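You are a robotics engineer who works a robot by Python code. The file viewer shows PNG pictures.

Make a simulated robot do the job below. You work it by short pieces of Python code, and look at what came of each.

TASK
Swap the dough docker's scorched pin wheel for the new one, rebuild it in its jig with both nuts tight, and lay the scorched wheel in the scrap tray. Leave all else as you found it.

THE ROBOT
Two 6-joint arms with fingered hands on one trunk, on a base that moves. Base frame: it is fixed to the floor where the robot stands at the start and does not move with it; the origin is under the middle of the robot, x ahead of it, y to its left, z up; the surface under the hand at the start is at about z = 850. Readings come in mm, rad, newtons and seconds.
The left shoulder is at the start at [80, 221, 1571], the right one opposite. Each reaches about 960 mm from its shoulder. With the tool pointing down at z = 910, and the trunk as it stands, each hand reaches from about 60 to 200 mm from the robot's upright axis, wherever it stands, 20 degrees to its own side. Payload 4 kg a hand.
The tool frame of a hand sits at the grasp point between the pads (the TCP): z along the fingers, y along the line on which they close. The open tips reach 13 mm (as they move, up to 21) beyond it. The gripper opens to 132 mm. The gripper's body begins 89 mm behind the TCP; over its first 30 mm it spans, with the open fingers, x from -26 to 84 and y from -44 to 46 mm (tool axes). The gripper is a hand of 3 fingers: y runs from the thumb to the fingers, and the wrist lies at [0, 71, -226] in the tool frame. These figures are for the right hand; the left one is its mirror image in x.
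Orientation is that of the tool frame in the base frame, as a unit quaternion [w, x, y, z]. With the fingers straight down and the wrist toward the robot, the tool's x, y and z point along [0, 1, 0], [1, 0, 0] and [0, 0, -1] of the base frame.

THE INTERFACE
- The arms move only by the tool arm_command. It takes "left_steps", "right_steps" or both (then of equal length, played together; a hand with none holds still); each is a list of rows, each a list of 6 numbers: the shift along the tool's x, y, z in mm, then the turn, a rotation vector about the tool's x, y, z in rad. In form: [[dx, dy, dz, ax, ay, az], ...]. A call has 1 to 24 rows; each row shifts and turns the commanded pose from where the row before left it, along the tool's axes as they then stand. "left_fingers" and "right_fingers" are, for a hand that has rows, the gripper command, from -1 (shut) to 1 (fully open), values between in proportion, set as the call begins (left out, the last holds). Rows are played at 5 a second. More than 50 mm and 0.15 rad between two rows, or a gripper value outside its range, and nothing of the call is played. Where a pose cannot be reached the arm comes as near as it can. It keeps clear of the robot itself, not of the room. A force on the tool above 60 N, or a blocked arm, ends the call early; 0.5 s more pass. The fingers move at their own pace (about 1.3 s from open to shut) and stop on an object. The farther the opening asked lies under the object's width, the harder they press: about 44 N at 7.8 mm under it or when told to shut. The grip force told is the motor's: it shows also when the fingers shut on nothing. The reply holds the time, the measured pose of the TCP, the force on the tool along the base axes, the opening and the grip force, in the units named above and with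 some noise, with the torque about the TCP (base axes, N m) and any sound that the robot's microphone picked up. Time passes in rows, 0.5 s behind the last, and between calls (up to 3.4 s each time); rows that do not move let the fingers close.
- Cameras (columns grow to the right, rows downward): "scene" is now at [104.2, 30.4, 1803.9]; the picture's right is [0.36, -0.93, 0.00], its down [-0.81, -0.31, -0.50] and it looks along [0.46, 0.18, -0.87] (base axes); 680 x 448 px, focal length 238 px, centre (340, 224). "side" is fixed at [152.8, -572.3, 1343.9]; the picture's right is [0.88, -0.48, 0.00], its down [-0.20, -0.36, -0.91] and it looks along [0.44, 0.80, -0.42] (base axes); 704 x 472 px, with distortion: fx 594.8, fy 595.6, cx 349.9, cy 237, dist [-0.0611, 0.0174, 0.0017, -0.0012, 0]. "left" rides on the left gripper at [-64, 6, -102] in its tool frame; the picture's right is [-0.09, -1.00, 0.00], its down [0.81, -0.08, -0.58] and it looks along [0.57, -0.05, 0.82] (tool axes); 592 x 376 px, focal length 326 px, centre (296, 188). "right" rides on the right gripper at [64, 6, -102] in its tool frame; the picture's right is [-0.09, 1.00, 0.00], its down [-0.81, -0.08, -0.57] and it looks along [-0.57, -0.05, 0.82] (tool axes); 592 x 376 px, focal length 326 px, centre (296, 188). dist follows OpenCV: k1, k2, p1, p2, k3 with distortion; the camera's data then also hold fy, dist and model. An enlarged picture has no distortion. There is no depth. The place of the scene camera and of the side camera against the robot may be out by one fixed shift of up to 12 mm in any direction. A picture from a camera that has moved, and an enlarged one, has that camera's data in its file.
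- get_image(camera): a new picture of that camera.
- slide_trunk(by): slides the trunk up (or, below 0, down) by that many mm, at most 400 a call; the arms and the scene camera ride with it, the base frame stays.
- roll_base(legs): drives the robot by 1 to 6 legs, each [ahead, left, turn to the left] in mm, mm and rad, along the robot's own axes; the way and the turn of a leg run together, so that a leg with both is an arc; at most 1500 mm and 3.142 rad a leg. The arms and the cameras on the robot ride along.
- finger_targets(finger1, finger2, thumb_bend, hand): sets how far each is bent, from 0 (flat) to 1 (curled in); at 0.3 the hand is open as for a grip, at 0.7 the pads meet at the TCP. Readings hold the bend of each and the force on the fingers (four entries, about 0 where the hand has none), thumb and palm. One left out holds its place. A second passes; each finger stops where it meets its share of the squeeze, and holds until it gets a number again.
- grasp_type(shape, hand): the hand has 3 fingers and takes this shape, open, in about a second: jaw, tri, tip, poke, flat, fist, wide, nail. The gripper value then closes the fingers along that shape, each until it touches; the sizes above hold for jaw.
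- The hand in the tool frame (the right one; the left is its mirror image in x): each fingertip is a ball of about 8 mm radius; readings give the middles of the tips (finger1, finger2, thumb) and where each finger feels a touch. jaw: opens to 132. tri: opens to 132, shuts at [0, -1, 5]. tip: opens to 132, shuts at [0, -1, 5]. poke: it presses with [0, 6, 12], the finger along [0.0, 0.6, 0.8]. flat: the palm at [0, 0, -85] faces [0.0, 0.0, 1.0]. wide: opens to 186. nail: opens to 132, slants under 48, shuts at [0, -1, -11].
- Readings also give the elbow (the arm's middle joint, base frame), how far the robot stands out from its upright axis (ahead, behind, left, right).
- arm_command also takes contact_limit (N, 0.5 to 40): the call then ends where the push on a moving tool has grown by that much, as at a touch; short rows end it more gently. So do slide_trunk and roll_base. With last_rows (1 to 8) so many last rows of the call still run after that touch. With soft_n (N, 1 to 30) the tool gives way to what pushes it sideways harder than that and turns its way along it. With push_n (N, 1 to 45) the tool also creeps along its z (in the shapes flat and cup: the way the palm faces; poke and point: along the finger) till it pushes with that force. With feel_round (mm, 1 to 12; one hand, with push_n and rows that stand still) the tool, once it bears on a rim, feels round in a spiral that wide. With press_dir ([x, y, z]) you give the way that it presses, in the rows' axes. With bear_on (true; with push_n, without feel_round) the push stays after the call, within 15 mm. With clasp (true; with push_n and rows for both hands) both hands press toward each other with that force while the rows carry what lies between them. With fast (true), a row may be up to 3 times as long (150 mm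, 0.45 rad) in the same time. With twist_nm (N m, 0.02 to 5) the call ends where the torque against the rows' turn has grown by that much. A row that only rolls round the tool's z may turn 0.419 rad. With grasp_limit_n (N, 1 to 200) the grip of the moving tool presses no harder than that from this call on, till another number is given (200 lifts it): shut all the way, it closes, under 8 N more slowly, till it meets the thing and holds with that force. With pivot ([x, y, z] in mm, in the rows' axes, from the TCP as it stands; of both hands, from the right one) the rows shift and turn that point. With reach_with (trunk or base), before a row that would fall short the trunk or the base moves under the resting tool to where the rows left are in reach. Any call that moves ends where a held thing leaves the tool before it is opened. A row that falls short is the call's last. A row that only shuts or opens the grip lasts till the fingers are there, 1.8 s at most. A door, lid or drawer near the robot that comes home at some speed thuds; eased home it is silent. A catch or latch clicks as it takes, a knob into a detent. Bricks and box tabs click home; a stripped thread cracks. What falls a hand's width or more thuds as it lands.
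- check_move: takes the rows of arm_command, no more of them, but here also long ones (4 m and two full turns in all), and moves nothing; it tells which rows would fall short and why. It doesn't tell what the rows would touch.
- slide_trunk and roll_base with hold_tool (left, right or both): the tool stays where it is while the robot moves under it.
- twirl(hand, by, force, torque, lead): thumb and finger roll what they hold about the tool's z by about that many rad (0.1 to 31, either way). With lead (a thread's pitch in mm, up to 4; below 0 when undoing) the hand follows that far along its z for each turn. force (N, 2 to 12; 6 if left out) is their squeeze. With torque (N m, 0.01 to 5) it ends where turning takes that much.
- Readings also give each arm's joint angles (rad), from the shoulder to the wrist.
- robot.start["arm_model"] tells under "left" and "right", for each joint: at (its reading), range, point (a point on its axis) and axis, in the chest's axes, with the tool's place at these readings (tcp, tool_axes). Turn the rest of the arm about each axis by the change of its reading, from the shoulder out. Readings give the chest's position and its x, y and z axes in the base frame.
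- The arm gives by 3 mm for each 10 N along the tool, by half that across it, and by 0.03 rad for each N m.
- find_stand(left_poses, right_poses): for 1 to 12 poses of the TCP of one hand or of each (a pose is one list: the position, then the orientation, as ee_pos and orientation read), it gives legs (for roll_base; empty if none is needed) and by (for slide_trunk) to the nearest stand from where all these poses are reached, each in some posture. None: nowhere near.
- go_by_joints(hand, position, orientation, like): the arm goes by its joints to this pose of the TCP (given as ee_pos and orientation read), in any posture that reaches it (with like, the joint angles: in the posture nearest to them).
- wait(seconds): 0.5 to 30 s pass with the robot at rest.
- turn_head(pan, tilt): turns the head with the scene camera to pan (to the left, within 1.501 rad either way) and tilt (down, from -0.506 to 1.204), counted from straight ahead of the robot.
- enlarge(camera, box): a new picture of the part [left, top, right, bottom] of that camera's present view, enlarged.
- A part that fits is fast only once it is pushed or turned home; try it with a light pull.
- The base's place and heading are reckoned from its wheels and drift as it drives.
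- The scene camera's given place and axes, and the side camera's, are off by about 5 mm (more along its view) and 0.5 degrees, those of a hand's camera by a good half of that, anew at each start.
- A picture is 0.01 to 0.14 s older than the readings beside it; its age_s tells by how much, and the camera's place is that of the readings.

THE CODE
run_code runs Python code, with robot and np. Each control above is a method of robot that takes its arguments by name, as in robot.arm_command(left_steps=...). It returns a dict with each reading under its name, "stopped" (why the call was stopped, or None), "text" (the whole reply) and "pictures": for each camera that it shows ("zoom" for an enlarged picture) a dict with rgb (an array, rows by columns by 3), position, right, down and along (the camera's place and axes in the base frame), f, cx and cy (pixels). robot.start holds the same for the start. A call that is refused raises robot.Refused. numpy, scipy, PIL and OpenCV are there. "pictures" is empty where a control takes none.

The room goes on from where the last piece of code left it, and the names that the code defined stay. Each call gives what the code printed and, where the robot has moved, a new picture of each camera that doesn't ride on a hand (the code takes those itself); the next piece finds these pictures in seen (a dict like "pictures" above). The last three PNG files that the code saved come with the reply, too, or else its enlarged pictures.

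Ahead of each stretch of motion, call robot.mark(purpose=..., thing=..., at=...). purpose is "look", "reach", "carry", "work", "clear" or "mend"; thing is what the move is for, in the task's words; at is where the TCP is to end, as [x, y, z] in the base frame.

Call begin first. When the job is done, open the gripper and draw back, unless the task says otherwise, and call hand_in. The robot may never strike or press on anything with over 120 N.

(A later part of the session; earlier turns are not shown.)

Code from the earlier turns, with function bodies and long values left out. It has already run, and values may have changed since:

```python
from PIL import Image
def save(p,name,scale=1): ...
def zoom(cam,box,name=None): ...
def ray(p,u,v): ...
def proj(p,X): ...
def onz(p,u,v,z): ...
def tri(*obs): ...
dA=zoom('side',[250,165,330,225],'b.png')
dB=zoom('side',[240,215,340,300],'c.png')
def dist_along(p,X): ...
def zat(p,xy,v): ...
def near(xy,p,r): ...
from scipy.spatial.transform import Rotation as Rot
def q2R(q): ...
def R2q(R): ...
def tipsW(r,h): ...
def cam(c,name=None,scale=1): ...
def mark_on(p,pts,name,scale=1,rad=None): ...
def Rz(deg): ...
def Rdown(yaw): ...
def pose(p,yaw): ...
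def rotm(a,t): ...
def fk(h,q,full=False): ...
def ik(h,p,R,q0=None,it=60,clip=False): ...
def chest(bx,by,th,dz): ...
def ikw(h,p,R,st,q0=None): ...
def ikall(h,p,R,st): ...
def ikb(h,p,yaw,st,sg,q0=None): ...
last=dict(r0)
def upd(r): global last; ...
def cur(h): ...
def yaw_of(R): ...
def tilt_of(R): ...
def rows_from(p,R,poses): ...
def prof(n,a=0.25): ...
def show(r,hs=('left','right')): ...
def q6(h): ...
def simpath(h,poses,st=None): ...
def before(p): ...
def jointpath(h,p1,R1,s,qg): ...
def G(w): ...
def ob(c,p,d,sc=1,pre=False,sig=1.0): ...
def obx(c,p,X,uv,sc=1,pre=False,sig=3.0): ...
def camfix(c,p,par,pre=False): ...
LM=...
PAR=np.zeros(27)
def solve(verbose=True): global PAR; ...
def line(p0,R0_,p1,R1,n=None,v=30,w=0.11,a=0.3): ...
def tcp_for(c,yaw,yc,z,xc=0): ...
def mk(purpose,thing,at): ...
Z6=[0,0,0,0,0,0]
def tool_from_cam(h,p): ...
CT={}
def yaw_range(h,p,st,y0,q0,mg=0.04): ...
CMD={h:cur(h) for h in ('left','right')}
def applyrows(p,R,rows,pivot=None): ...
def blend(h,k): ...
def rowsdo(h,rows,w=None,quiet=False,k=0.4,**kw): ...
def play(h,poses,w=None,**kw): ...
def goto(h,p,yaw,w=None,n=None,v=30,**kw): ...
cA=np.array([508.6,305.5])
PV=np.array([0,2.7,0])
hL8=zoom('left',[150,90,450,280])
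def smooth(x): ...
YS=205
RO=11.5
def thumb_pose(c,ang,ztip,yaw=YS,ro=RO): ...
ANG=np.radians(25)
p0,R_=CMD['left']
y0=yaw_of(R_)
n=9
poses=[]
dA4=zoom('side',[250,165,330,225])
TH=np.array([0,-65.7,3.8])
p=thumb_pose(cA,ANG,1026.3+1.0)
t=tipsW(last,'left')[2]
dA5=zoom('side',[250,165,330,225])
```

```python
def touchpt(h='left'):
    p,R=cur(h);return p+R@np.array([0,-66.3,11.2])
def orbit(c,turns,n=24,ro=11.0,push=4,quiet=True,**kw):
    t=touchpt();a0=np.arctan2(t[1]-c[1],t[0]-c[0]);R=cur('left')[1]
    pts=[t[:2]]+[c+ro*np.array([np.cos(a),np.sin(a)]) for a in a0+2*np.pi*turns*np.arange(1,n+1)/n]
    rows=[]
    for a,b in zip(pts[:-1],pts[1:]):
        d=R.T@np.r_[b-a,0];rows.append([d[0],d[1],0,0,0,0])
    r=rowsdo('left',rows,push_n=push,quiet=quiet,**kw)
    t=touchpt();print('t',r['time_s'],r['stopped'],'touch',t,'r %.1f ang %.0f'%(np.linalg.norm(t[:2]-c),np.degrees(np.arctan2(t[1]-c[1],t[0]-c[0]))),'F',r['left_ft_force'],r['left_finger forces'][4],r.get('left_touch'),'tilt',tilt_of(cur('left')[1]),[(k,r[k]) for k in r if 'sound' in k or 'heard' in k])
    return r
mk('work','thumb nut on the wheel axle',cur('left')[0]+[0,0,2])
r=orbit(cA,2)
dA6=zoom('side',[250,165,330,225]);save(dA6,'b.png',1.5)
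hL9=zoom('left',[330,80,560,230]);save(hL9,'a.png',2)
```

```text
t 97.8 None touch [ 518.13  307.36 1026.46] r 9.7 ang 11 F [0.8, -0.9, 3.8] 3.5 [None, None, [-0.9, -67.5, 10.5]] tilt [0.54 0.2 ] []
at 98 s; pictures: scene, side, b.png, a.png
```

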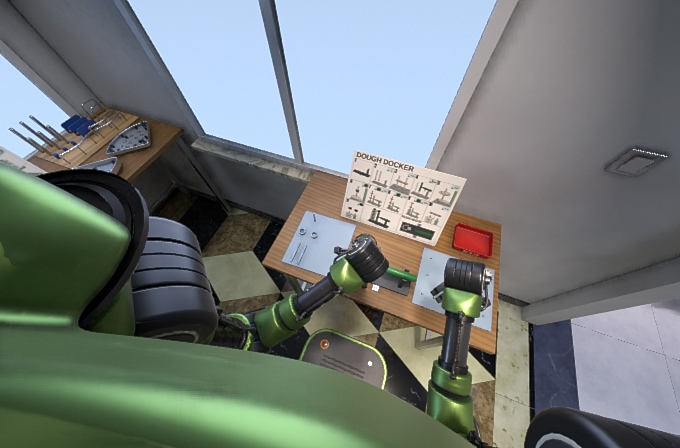

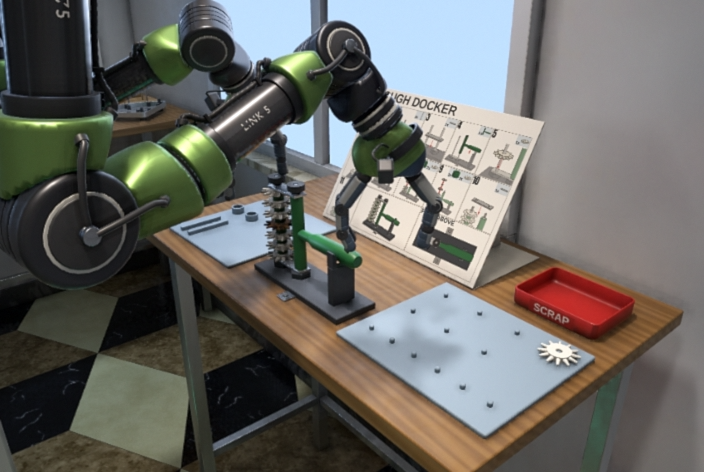

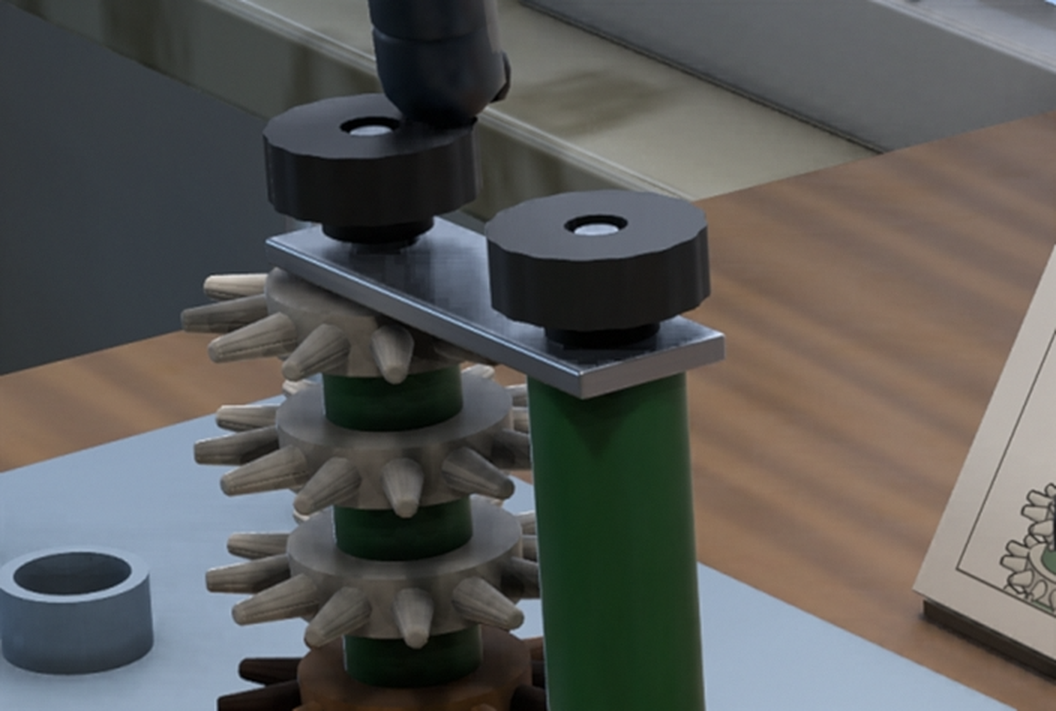

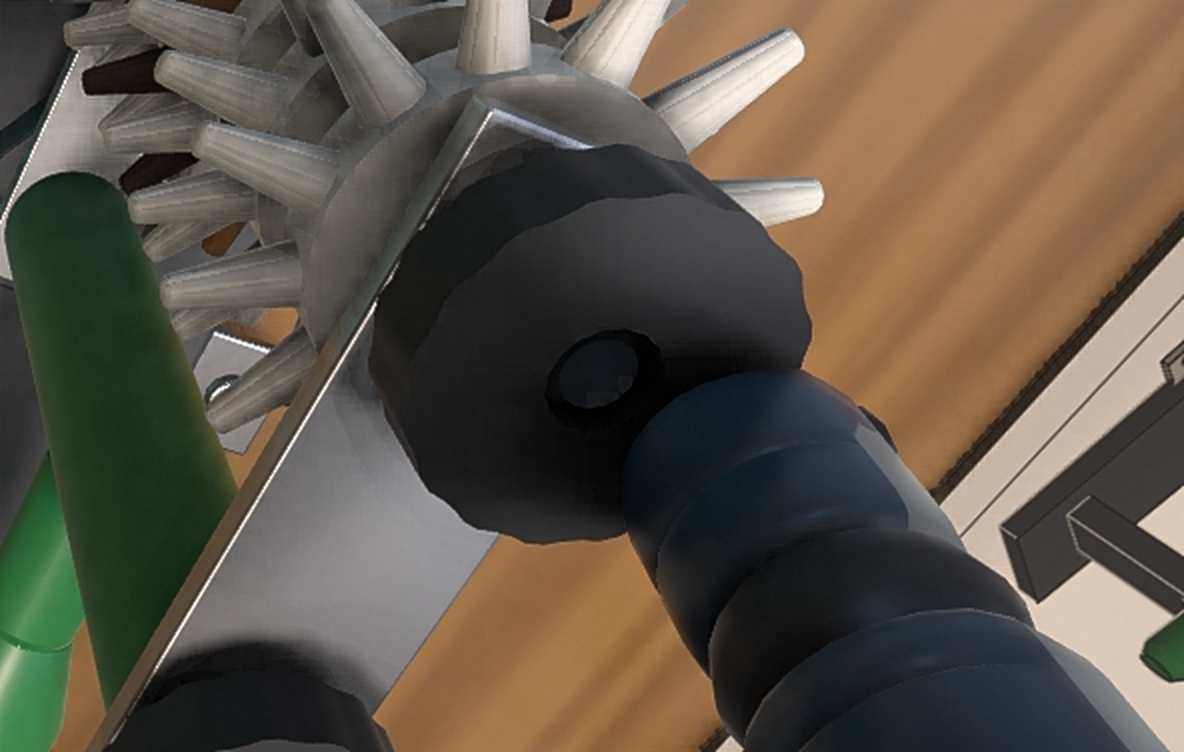

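```python
p=tcp_for(cA,180,2.4,1026.0)
mk('reach','thumb nut on the wheel axle',p)
r=upd(robot.slide_trunk(by=58));show(r,('left',));print(r['trunk travel left (down, up)'],r['chest position'])
CMD={h:cur(h) for h in ('left','right')}
p0,R_=CMD['left'];y0=yaw_of(R_);n=9;poses=[]
for i in range(1,n+1):
    t=i/n;a=smooth(t/0.65);b=smooth((t-0.1)/0.9)
    poses.append((np.r_[p0[:2]+(p[:2]-p0[:2])*a,p0[2]+(p[2]-p0[2])*b],Rdown(y0+(180-y0)*a)))
r=play('left',poses+[poses[-1]],w=42,k=0.8)
hL10=zoom('left',[150,90,450,280]);save(hL10,'a.png',2)
dA7=zoom('side',[250,165,330,225]);save(dA7,'b.png',1.5)
```

```text
t 99.0 stopped: None
left pos [456.8, 281.1, 1093.0] yaw 205.1 tilt [0.06 0.1 ] F [1.1, 0.8, 0.1] T [0.04, 0.01, 0.0] w 116.7 gf 0.0 tip
   tips [[-11.4, 65.2, 6.3], [11.9, 65.3, 6.0], [-0.4, -66.8, 4.7]] ff [0.0, 0.0, 0.0, 0.0, 0.1, 0.0] q [-0.705, -0.187, 0.0, 2.203, -0.559, -1.571, -2.307]
[-834.0, 6.0] [100.6, 166.5, 1581.8]
t 101.2 stopped: None
left pos [510.4, 307.5, 1027.1] yaw 180.0 tilt [-0.24 -0.08] F [-0.1, -0.2, 0.0] T [0.02, 0.0, 0.03] w 41.7 gf 0.1 tip
   tips [[-11.5, 28.8, 4.6], [12.3, 28.0, 4.9], [-0.2, -30.0, 3.7]] ff [0.0, 0.0, 0.0, 0.1, 0.0, 0.1] q [-0.473, -0.171, 0.0, 1.99, -0.202, -1.152, -2.827]
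{"left joints allow a turn about the tool's z of": [0.0, -1.571]}
   err [-0.6  2.   1.1]
at 101 s; pictures: scene, side, a.png, b.png
```

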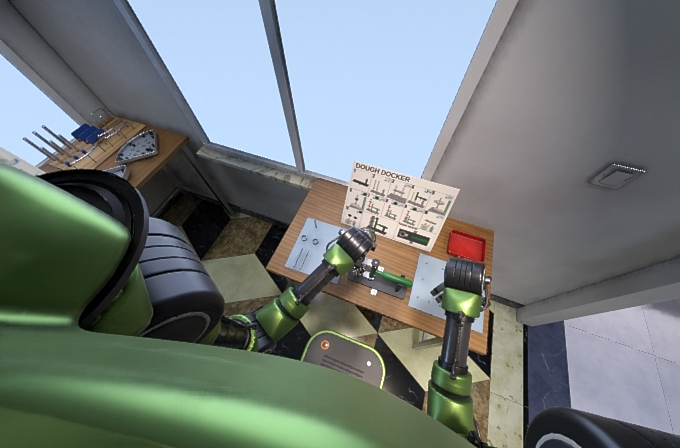

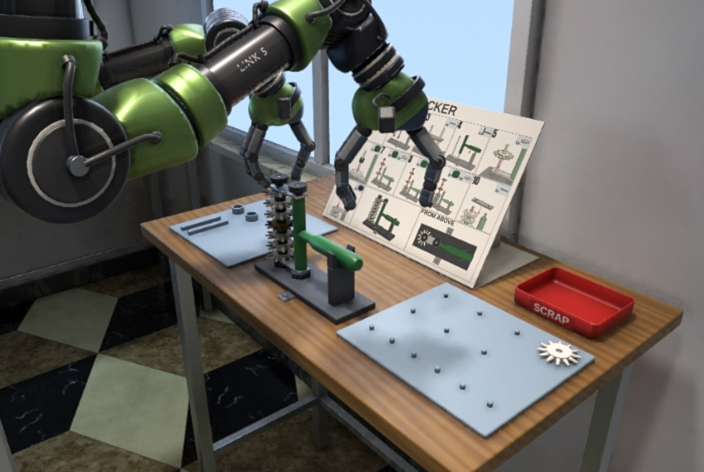

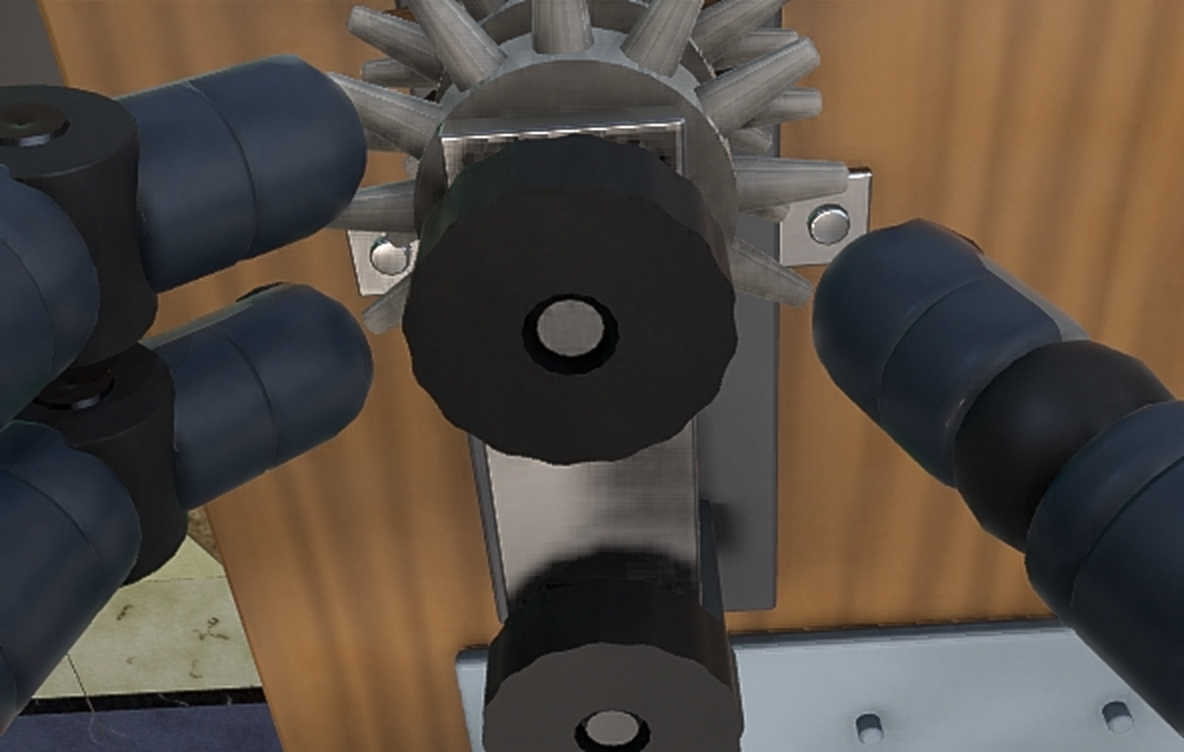

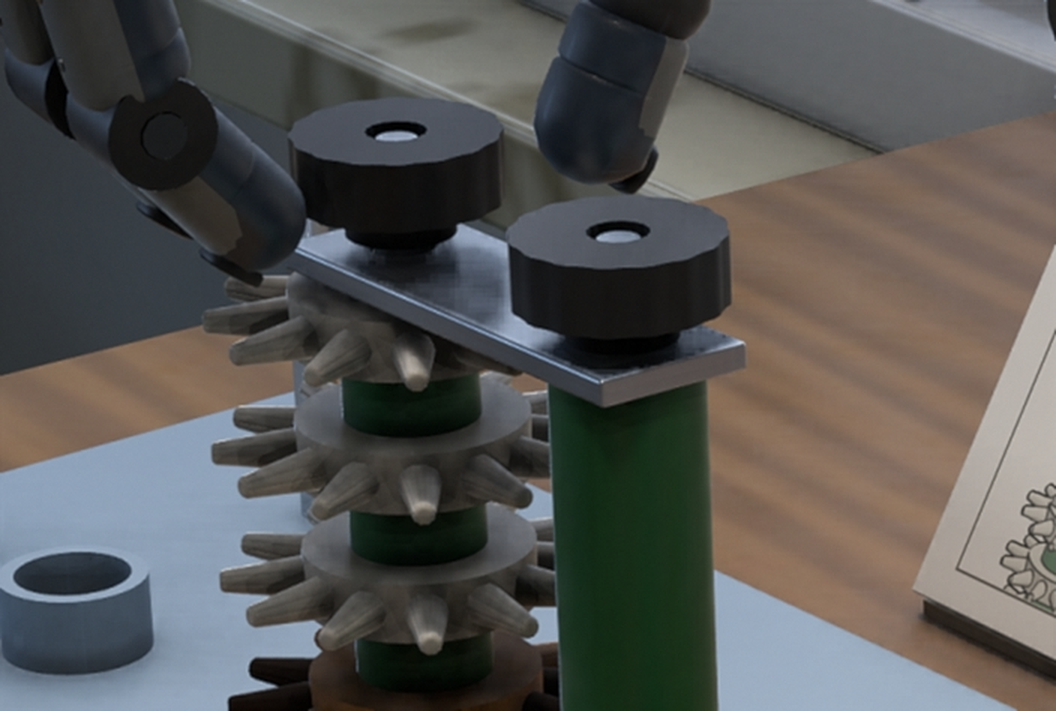

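```python
YC=2.4
def turnposes(c,ya,yb,za,zb,n):
    p0,R_=CMD['left'];d0=p0-tcp_for(c,ya,YC,za);dR=Rot.from_matrix(R_@Rdown(ya).T).as_rotvec()
    out=[]
    for x in prof(n,0.2):
        y=ya+(yb-ya)*x;f=max(0,1-2*x)
        out.append((tcp_for(c,y,YC,za+(zb-za)*x)+d0*f,Rot.from_rotvec(dR*f).as_matrix()@Rdown(y)))
    return out
def brief(r,c=None):
    p,R=cur('left');cc=p+R@[0,YC,0]
    print(r['time_s'],r['stopped'] or '','ctr',cc if c is None else np.r_[cc[:2]-c,cc[2]],'yaw %.0f'%yaw_of(R),'F',r['left_ft_force'],'Tz',r['left_torque'][2],'w',r['left_width'],'g',r['left_finger_force'],'y',[t[1] for t in r['left_fingertips']],*[(k,r[k]) for k in r if 'sound' in k or 'heard' in k])
def stroke(c,ya,yb,za,zb,w,n=7,k=0.0,**kw):
    rows=[Z6]+rows_from(*CMD['left'],turnposes(c,ya,yb,za,zb,n))
    r=rowsdo('left',rows,w=w,quiet=True,k=k,fast=True,**kw);brief(r,c);return r
mk('work','thumb nut on the wheel axle',tcp_for(cA,265,YC,1028))
zn=1027.0;PITCH=1.25
for i in range(4):
    dz=PITCH*84/360
    r=stroke(cA,180,264,zn,zn+dz,23,n=8);zn+=dz
    if r['stopped'] or np.linalg.norm(r['left_ft_force'])>10: break
    if i==0: save(zoom('left',[150,90,450,280]),'c.png',2)
    r=stroke(cA,264,180,zn,zn,37,n=8,k=0.3)
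    if r['stopped']: break
hL11=zoom('left',[150,90,450,280]);save(hL11,'a.png',2)
dA8=zoom('side',[250,165,330,225]);save(dA8,'b.png',1.5)
```

```text
104.3  ctr [  -0.15   -1.69 1027.19] yaw 264 F [0.4, -1.1, 0.2] Tz -0.01 w 25.4 g 8.1 y [17.8, 20.8, -18.2]
107.4  ctr [   0.6    -1.91 1027.  ] yaw 180 F [0.0, -0.8, 0.0] Tz 0.0 w 37.3 g 0.0 y [26.0, 27.0, -26.6]
110.2  ctr [  -0.84   -0.99 1027.3 ] yaw 264 F [-0.1, 0.5, -0.2] Tz -0.02 w 22.0 g 2.7 y [19.7, 20.4, -18.5]
113.4  ctr [  -1.2    -1.69 1027.51] yaw 180 F [0.3, -0.9, -0.4] Tz 0.01 w 35.7 g 0.1 y [26.7, 26.7, -27.6]
115.9  ctr [   0.45   -0.79 1027.7 ] yaw 264 F [0.0, -1.0, -0.2] Tz -0.06 w 22.4 g 0.9 y [19.1, 20.5, -20.6]
119.1  ctr [   0.7   -1.7 1029. ] yaw 180 F [0.2, 0.1, 1.1] Tz 0.01 w 34.6 g 0.0 y [26.0, 26.0, -27.0]
121.6  ctr [  -0.45   -0.99 1027.29] yaw 264 F [-0.8, -1.0, 1.2] Tz -0.03 w 23.1 g 0.2 y [20.1, 20.1, -20.7]
124.3  ctr [  -0.8    -0.8  1026.29] yaw 180 F [-0.7, -0.4, 0.0] Tz 0.03 w 36.8 g 0.1 y [25.6, 26.1, -27.7]
at 124 s; pictures: scene, side, c.png, a.png, b.png
```

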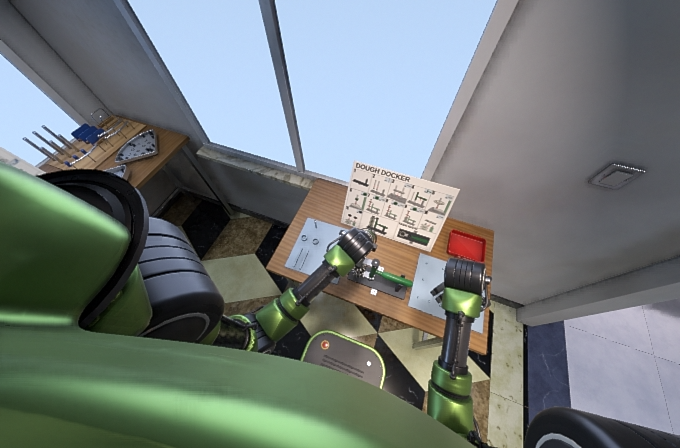

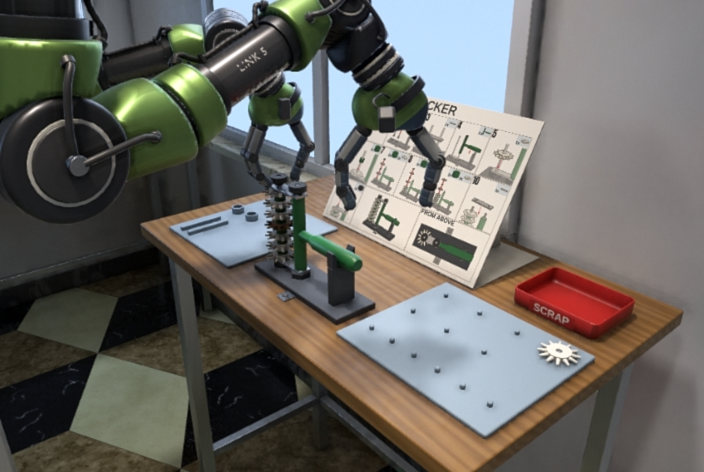

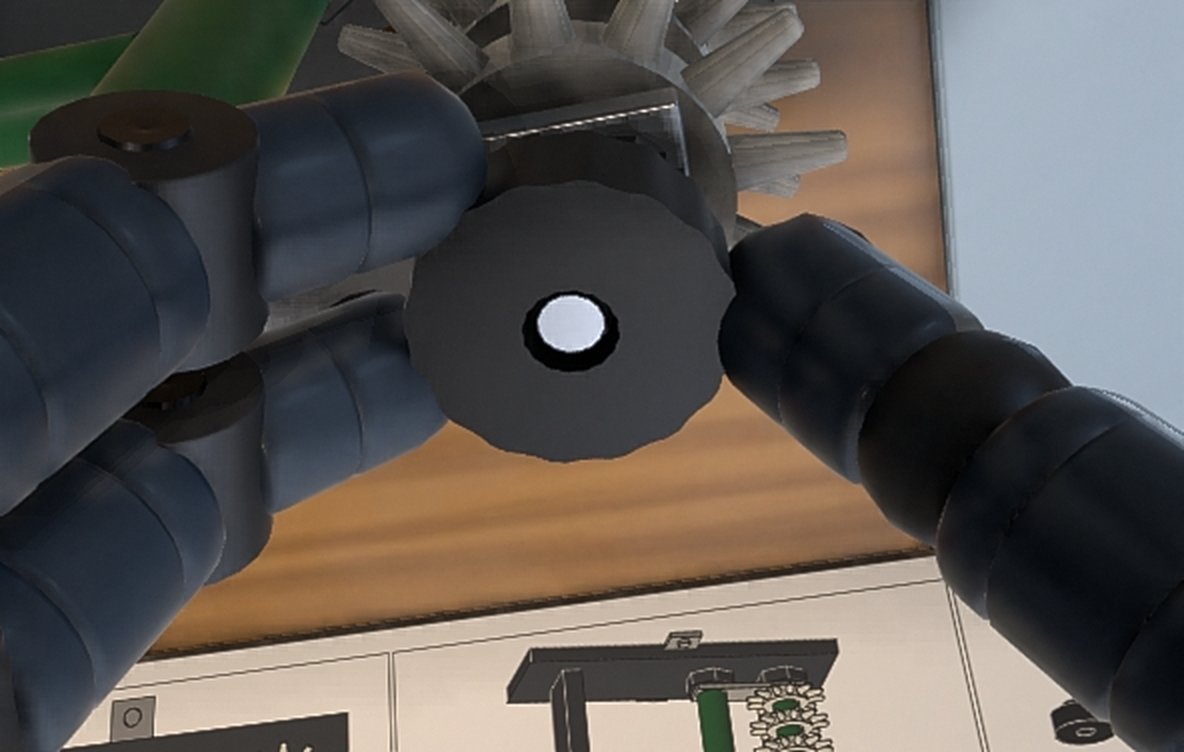

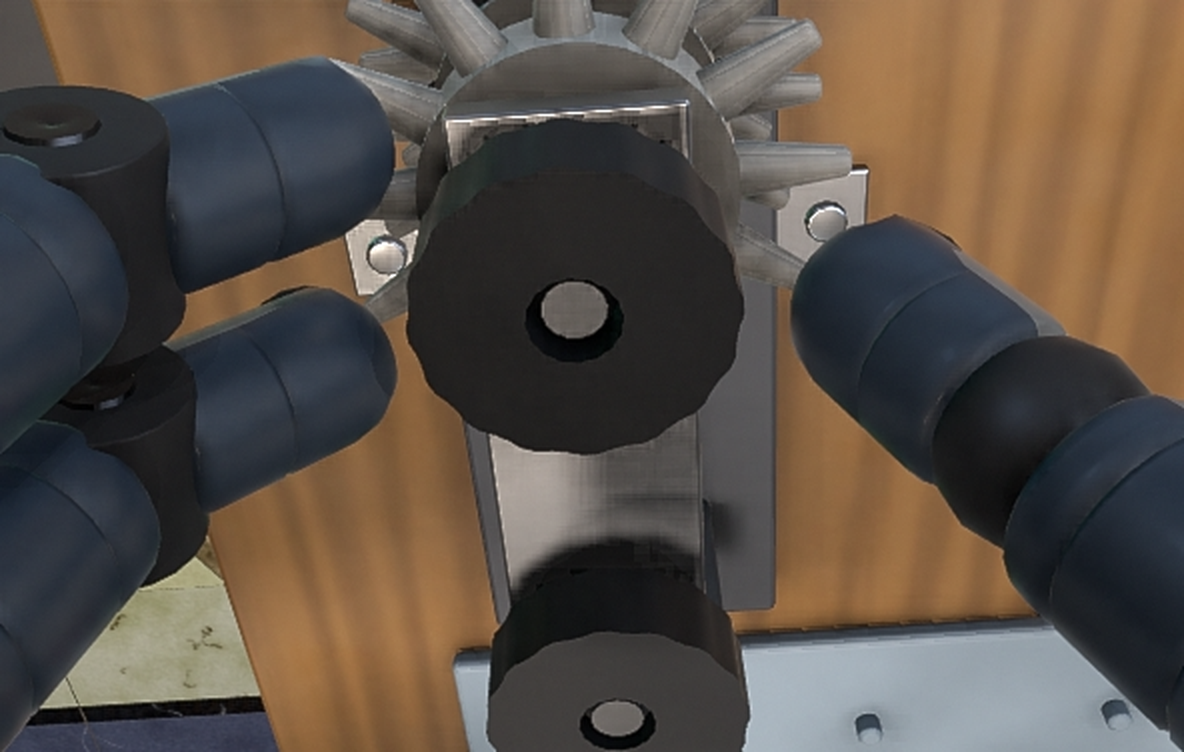

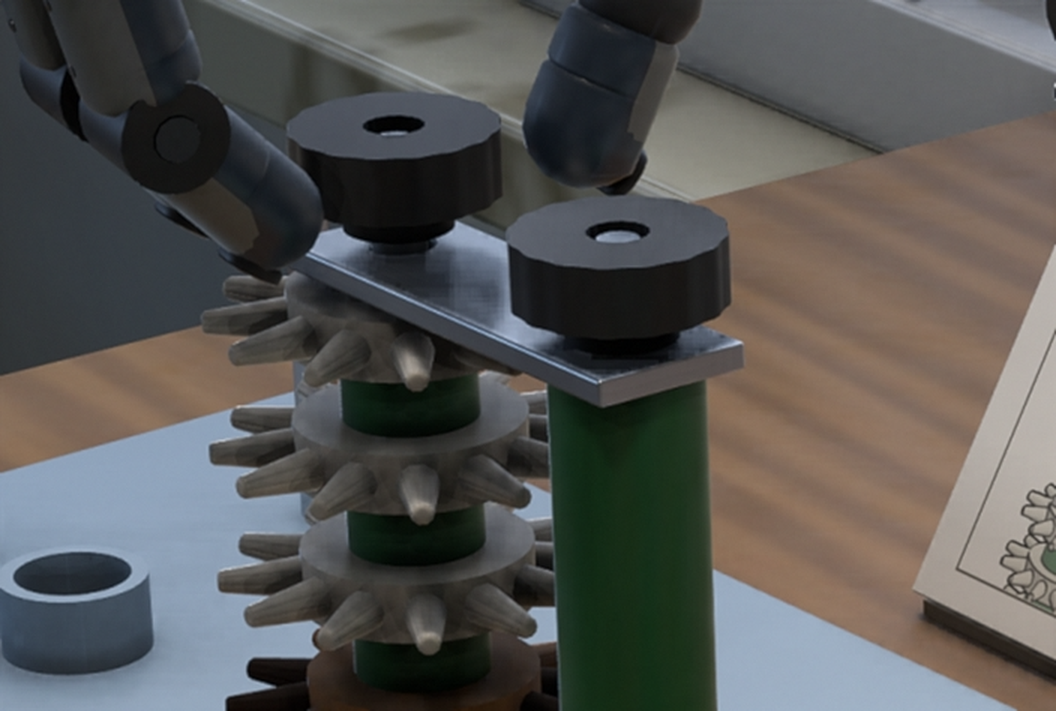

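```python
YS=200
def thumb_at(c,ang,ro,z,yaw=None):
    yaw=YS if yaw is None else yaw
    return np.array([c[0]+ro*np.cos(ang),c[1]+ro*np.sin(ang),z])-Rdown(yaw)@TH
TH=np.array([0,-66.3,4.2])
p=thumb_at(cA,np.radians(20),26,1023.0)
mk('work','thumb nut on the wheel axle',p)
p0,R_=CMD['left']
r=play('left',[(p0,R_)]+line(p0,R_,p,Rdown(YS),n=6),w=115,k=0.3)
def thumb_now(): return tipsW(last,'left')[2]
def rim(c,a0,turns,ra,rb,za,zb,n=24,**kw):
    poses=[]
    for i in range(1,n+1):
        x=i/n;ro=ra+(rb-ra)*min(1,i/2)
        poses.append((thumb_at(c,a0+2*np.pi*turns*x,ro,za+(zb-za)*x),Rdown(YS)))
    r=play('left',poses,quiet=True,k=0,**kw)
    t=thumb_now();print('t',r['time_s'],r['stopped'],'thumb r %.1f ang %.0f z %.1f'%(np.linalg.norm(t[:2]-c),np.degrees(np.arctan2(t[1]-c[1],t[0]-c[0])),t[2]),'F',r['left_ft_force'],r['left_finger forces'][4],r.get('left_touch'),[(k,r[k]) for k in r if 'sound' in k or 'heard' in k])
    return r
print(thumb_now()[:2]-cA)
r=rim(cA,np.radians(20),1.0,26,19,1023,1024.5,n=18,contact_limit=10)
dA9=zoom('side',[250,160,330,220]);save(dA9,'b.png',1.5)
hL9=zoom('left',[280,80,540,250]);save(hL9,'a.png',2)
```

```text
t 126.8 stopped: None
left pos [469.9, 291.8, 1027.4] yaw 200.0 tilt [0.16 0.03] F [0.2, 0.3, -1.2] T [0.0, -0.01, -0.01] w 114.7 gf 0.1 tip
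   tips [[-12.6, 64.9, 5.6], [12.0, 64.8, 4.6], [0.0, -65.8, 4.0]] ff [0.0, 0.1, 0.0, 0.1, 0.0, 0.0] q [-0.642, -0.225, 0.0, 2.04, -0.504, -1.319, -2.328]
{"left joints allow a turn about the tool's z of": [0.524, -1.047]}
   err [-0.83  0.08  0.2 ]
[23.16  8.75]
t 132.2 None thumb r 17.9 ang 19 z 1022.7 F [0.3, -0.2, 0.1] 0.1 None []
at 132 s; pictures: scene, side, b.png, a.png
```

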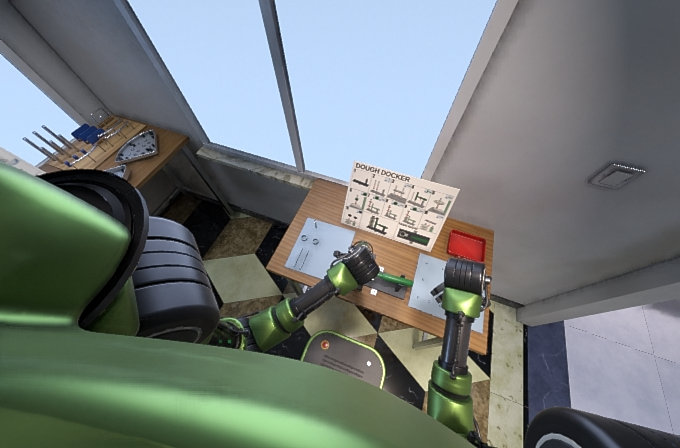

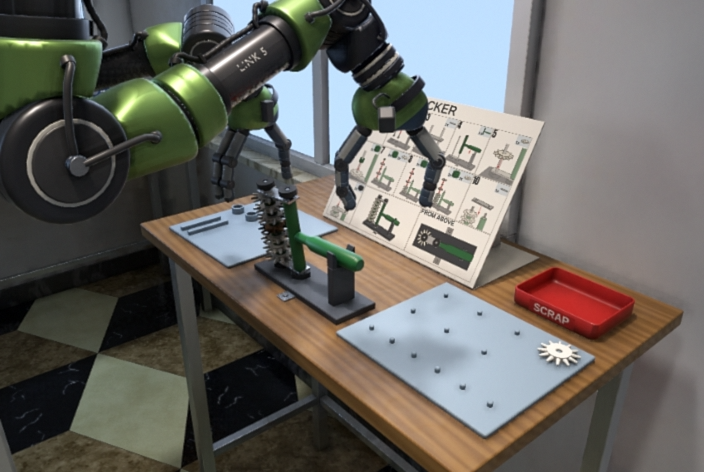

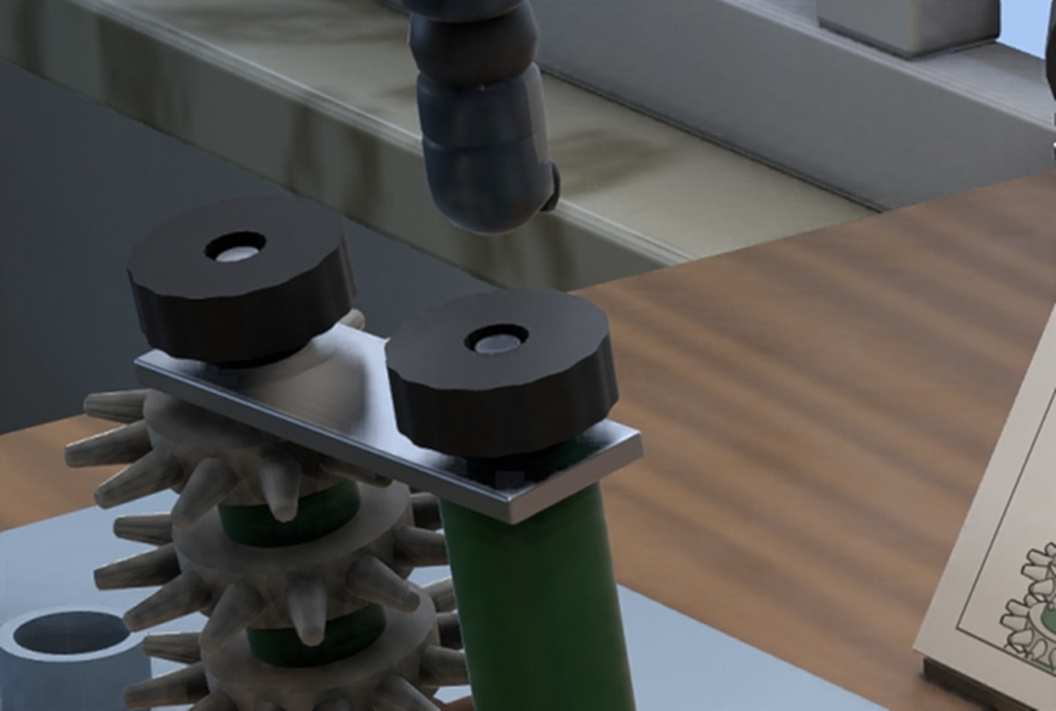

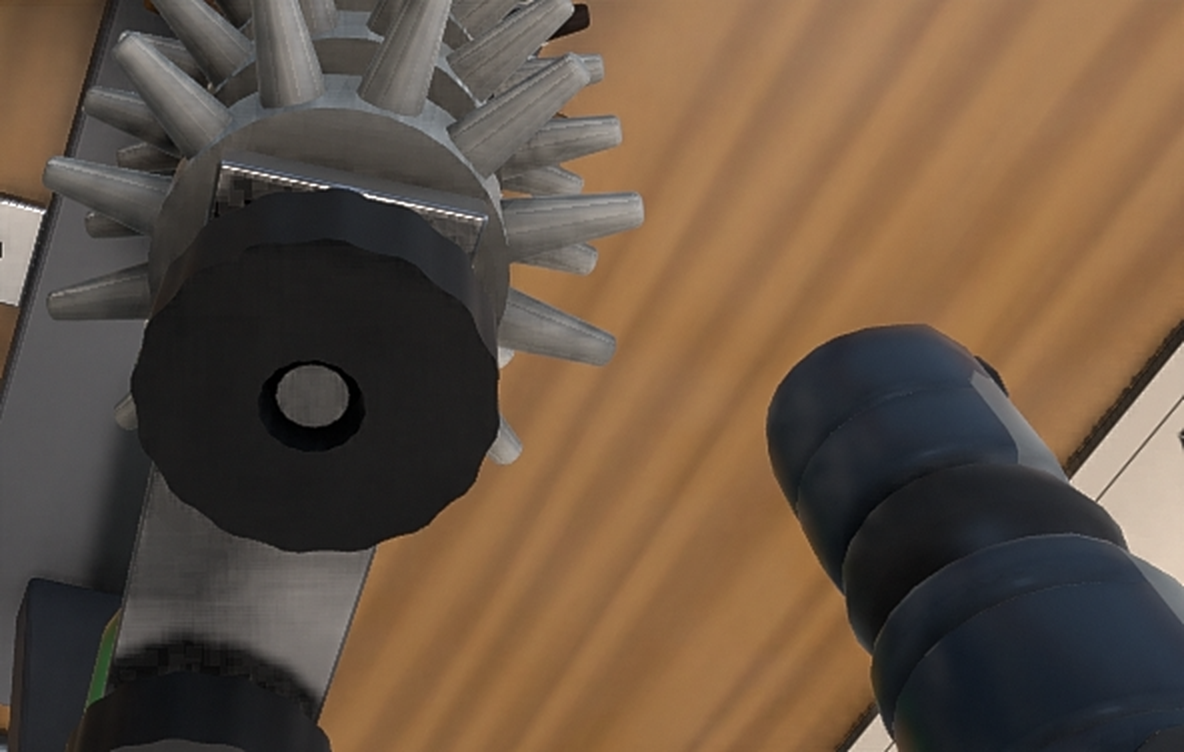

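```python
dB3=zoom('side',[250,245,330,295],'a.png')
dT=zoom('side',[235,165,375,295],'b.png')
hL12=cam('left','c.png',2)
def handcam(h,p,r=None):
    # camera pose from the arm's reading and the nominal mount (less noisy than the picture's own data)
    r=last if r is None else r
    R=q2R(r[h+'_orientation']);M=R@CT[h][1];q=dict(p)
    q.update(position=np.array(r[h+'_ee_pos'])+R@np.array([-64 if h=='left' else 64,6,-102.]),right=M[:,0],down=M[:,1],along=M[:,2]);return q
print(tri((camfix('left',hL9,PAR),313/2,395/2),(camfix('side',dA9,PAR),237/1.5,255/1.5)))
print(tri((camfix('left',handcam('left',hL9),PAR),313/2,395/2),(camfix('side',dA9,PAR),237/1.5,255/1.5)))
```

```text
(array([ 481.09,  294.53, 1024.76]), [0.46, 0.46])
(array([ 480.61,  294.58, 1024.53]), [0.08, 0.08])
at 132 s; pictures: a.png, b.png, c.png
```

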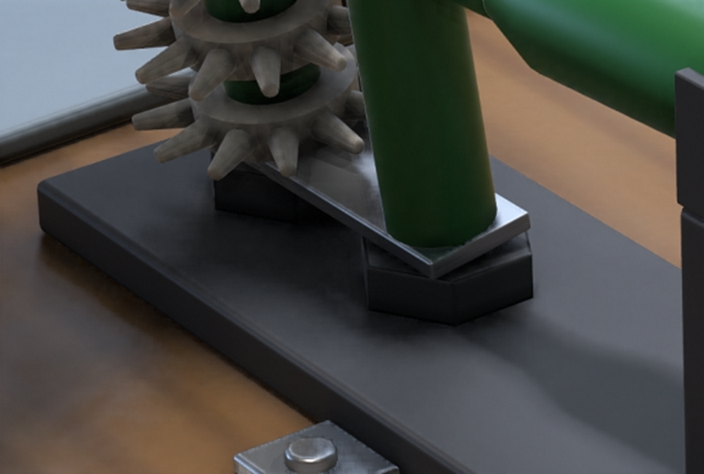

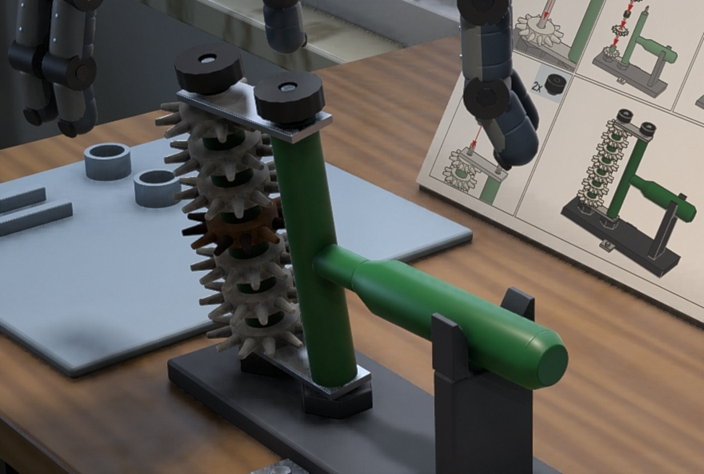

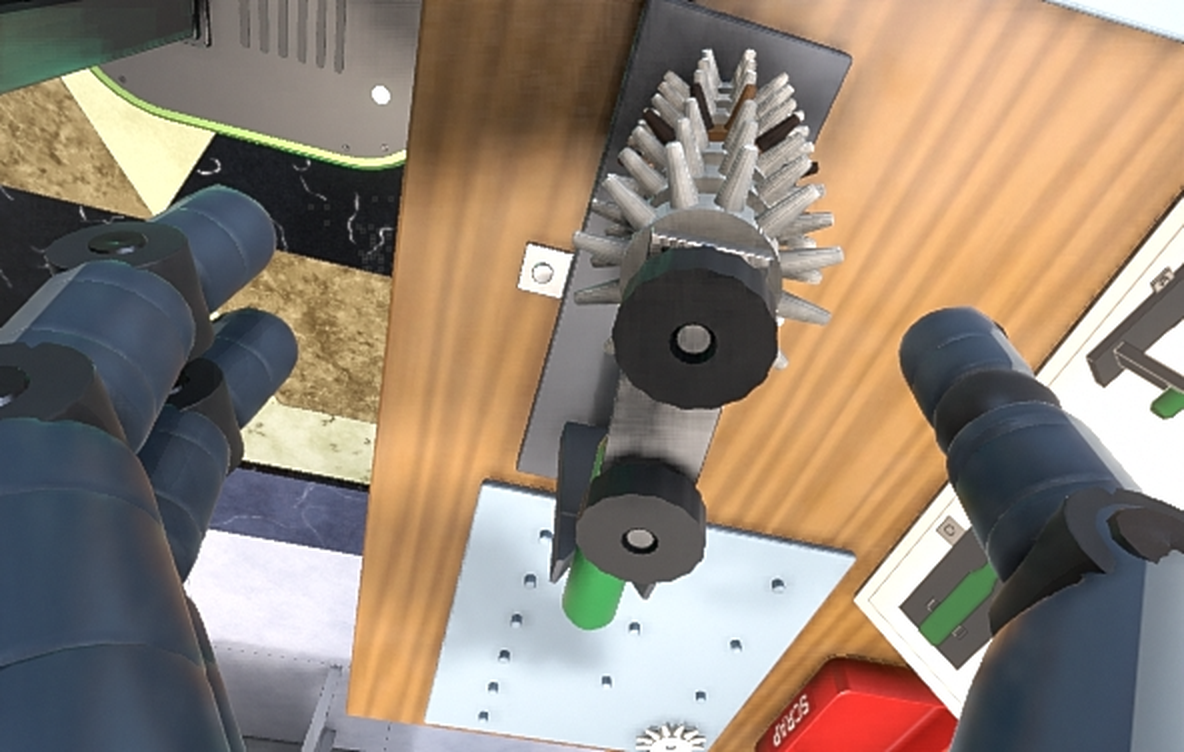

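```python
XA=np.array([480.8,294.55,1024.6])
XB=tri((camfix('left',handcam('left',hL12),PAR),640/2,538/2),(camfix('side',dA9,PAR),497/1.5,343/1.5));print('B now',XB, XB[0]-LM['B'],XA-LM['A'])
base=np.array([508.6,305.5,866.0])
ax=XA-base;L=np.linalg.norm(ax);ax/=L;print(L,np.degrees(np.arccos(ax[2])))
rv=np.cross([0,0,1],ax);rv=rv/np.linalg.norm(rv)*np.arccos(ax[2]);Rt=Rot.from_rotvec(rv).as_matrix()
R1=Rt@Rdown(200);p=XA+ax*1.8-R1@[0,YC,0]
poses=line(*CMD['left'],p,R1,n=6)
print(robot.check_move(left_steps=rows_from(*CMD['left'],poses))['text'])
mk('mend','dough docker',p)
r=play('left',poses+[poses[-1]],w=72,k=0.5)
hL13=zoom('left',[150,90,450,280]);save(hL13,'a.png',2)
dA10=zoom('side',[235,160,325,225]);save(dA10,'b.png',1.5)
```

```text
B now (array([ 496.9 ,  241.52, 1025.67]), [0.13, 0.13]) [-21.5   -9.16  -0.15] [-27.94 -10.98  -1.06]
161.38990829664652 10.668958551889979
every row is in reach
left fingertips at the last pose, as now bent (base frame): [[419.0, 284.0, 1009.0], [427.0, 261.0, 1010.0], [544.0, 317.0, 1034.0]]
t 134.1 stopped: None
left pos [482.7, 294.0, 1026.5] yaw 200.1 tilt [9.81 3.87] F [-0.1, 0.2, 0.6] T [0.01, -0.04, -0.01] w 71.3 gf 0.1 tip
   tips [[-11.8, 43.7, 6.0], [12.6, 43.5, 5.0], [-0.2, -44.7, 3.7]] ff [0.1, 0.0, 0.0, 0.0, 0.0, 0.0] q [-0.717, -0.274, 0.0, 2.032, -0.7, -1.204, -2.185]
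{"left joints allow a turn about the tool's z of": [0.524, -1.222]}
   err [-0.01 -1.23 -0.31]
at 134 s; pictures: scene, side, a.png, b.png
```

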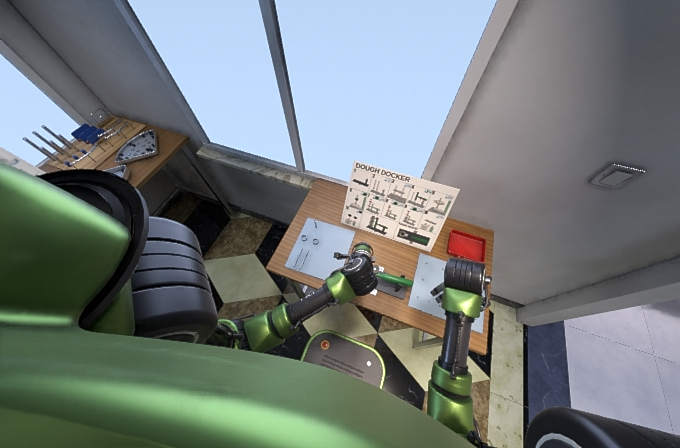

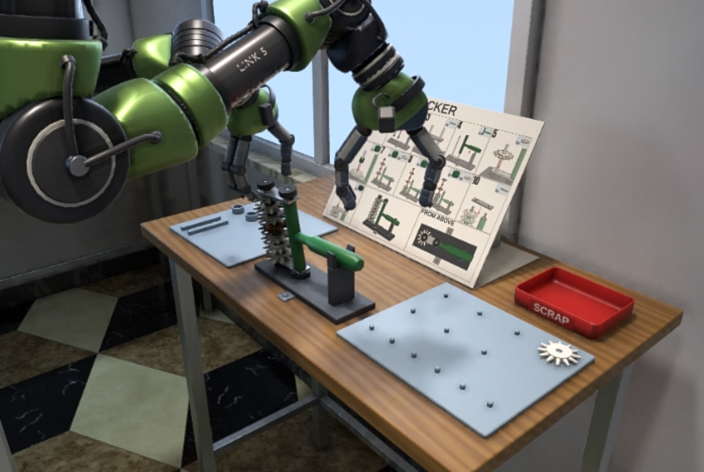

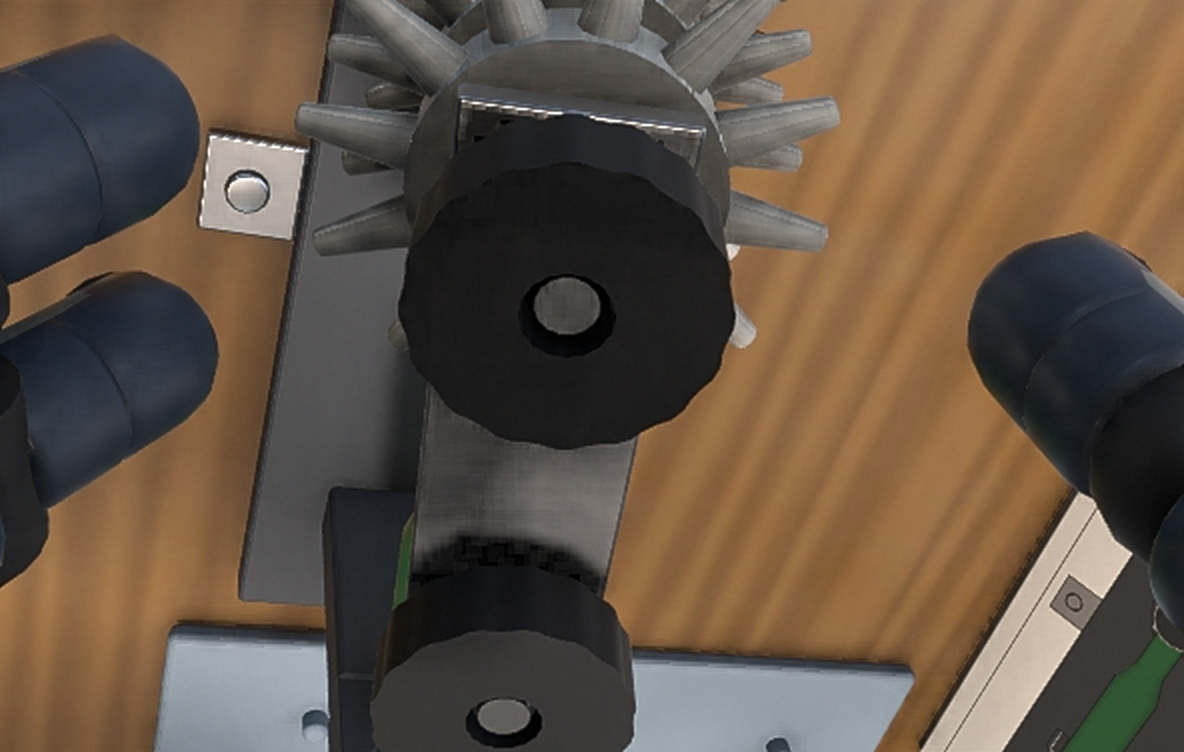

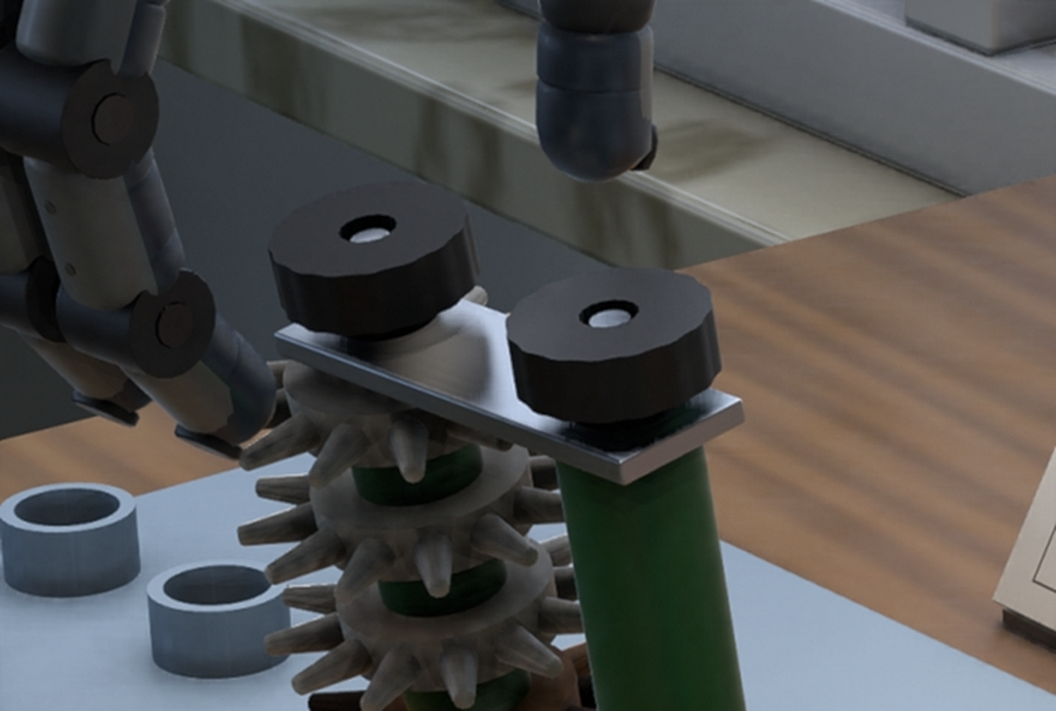

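```python
mk('mend','dough docker',tcp_for(cA,200,YC,1027.5))
r=rowsdo('left',[Z6,Z6],w=20,k=0.3)
p0,R_=CMD['left'];pe=tcp_for(cA,200,YC,1027.3);Re=Rdown(200)
rv=Rot.from_matrix(Re@R_.T).as_rotvec();poses=[]
d=pe-(base+Rot.from_rotvec(rv).as_matrix()@(p0-base))
for x in prof(10,0.25):
    Rx=Rot.from_rotvec(rv*x).as_matrix();poses.append((base+Rx@(p0-base)+d*x,Rx@R_))
r=play('left',poses+[poses[-1]]*2,contact_limit=8,k=0.2)
dB4=zoom('side',[240,215,340,300]);dA11=zoom('side',[250,165,330,225])
Image.fromarray(np.hstack([dB['rgb'],dB4['rgb']]).astype(np.uint8)).save('a.png')
Image.fromarray(np.hstack([dA['rgb'],dA11['rgb']]).astype(np.uint8)).save('b.png')
hL14=zoom('left',[150,90,450,280]);save(hL14,'c.png',2)
```

```text
t 136.1 stopped: None
left pos [482.4, 294.4, 1026.3] yaw 200.2 tilt [9.48 3.82] F [0.1, -0.5, -1.7] T [-0.05, 0.11, 0.03] w 25.6 gf 31.1 tip
   tips [[-11.7, 18.3, 3.6], [12.2, 18.9, 4.5], [0.2, -17.0, 1.8]] ff [17.2, 18.7, 0.0, 0.0, 29.9, 0.1] q [-0.716, -0.274, 0.0, 2.032, -0.696, -1.206, -2.189]
{'left_mean force': [-0.07, 0.06, -0.05], 'left_touch': [[-8.3, 14.9, 3.7], [8.8, 14.8, 3.5], [0.7, -11.9, 2.2]], 'right_mean force': [-0.23, -0.08, 0.06], "left joints allow a turn about the tool's z of": [0.524, -1.222]}
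   err [-0.3  -0.22 -0.36]
t 138.7 stopped: None
left pos [510.5, 305.4, 1026.9] yaw 200.1 tilt [-0.23 -0.12] F [-0.2, 0.5, 0.2] T [-0.01, 0.12, -0.02] w 25.0 gf 29.2 tip
   tips [[-11.7, 18.3, 3.6], [12.2, 18.9, 4.5], [-0.2, -17.2, 2.1]] ff [15.7, 16.2, 0.1, 0.0, 26.5, 0.0] q [-0.543, -0.14, 0.0, 1.962, -0.45, -1.288, -2.421]
{'left_mean force': [-0.3, -0.41, 0.76], 'left_touch': [[-8.2, 14.0, 4.0], [9.8, 14.8, 3.5], [1.1, -11.0, 2.3]], 'right_mean force': [0.55, 0.14, -0.18], "left joints allow a turn about the tool's z of": [0.349, -1.222]}
   err [-0.36 -0.92 -0.4 ]
at 139 s; pictures: scene, side, a.png, b.png, c.png
```

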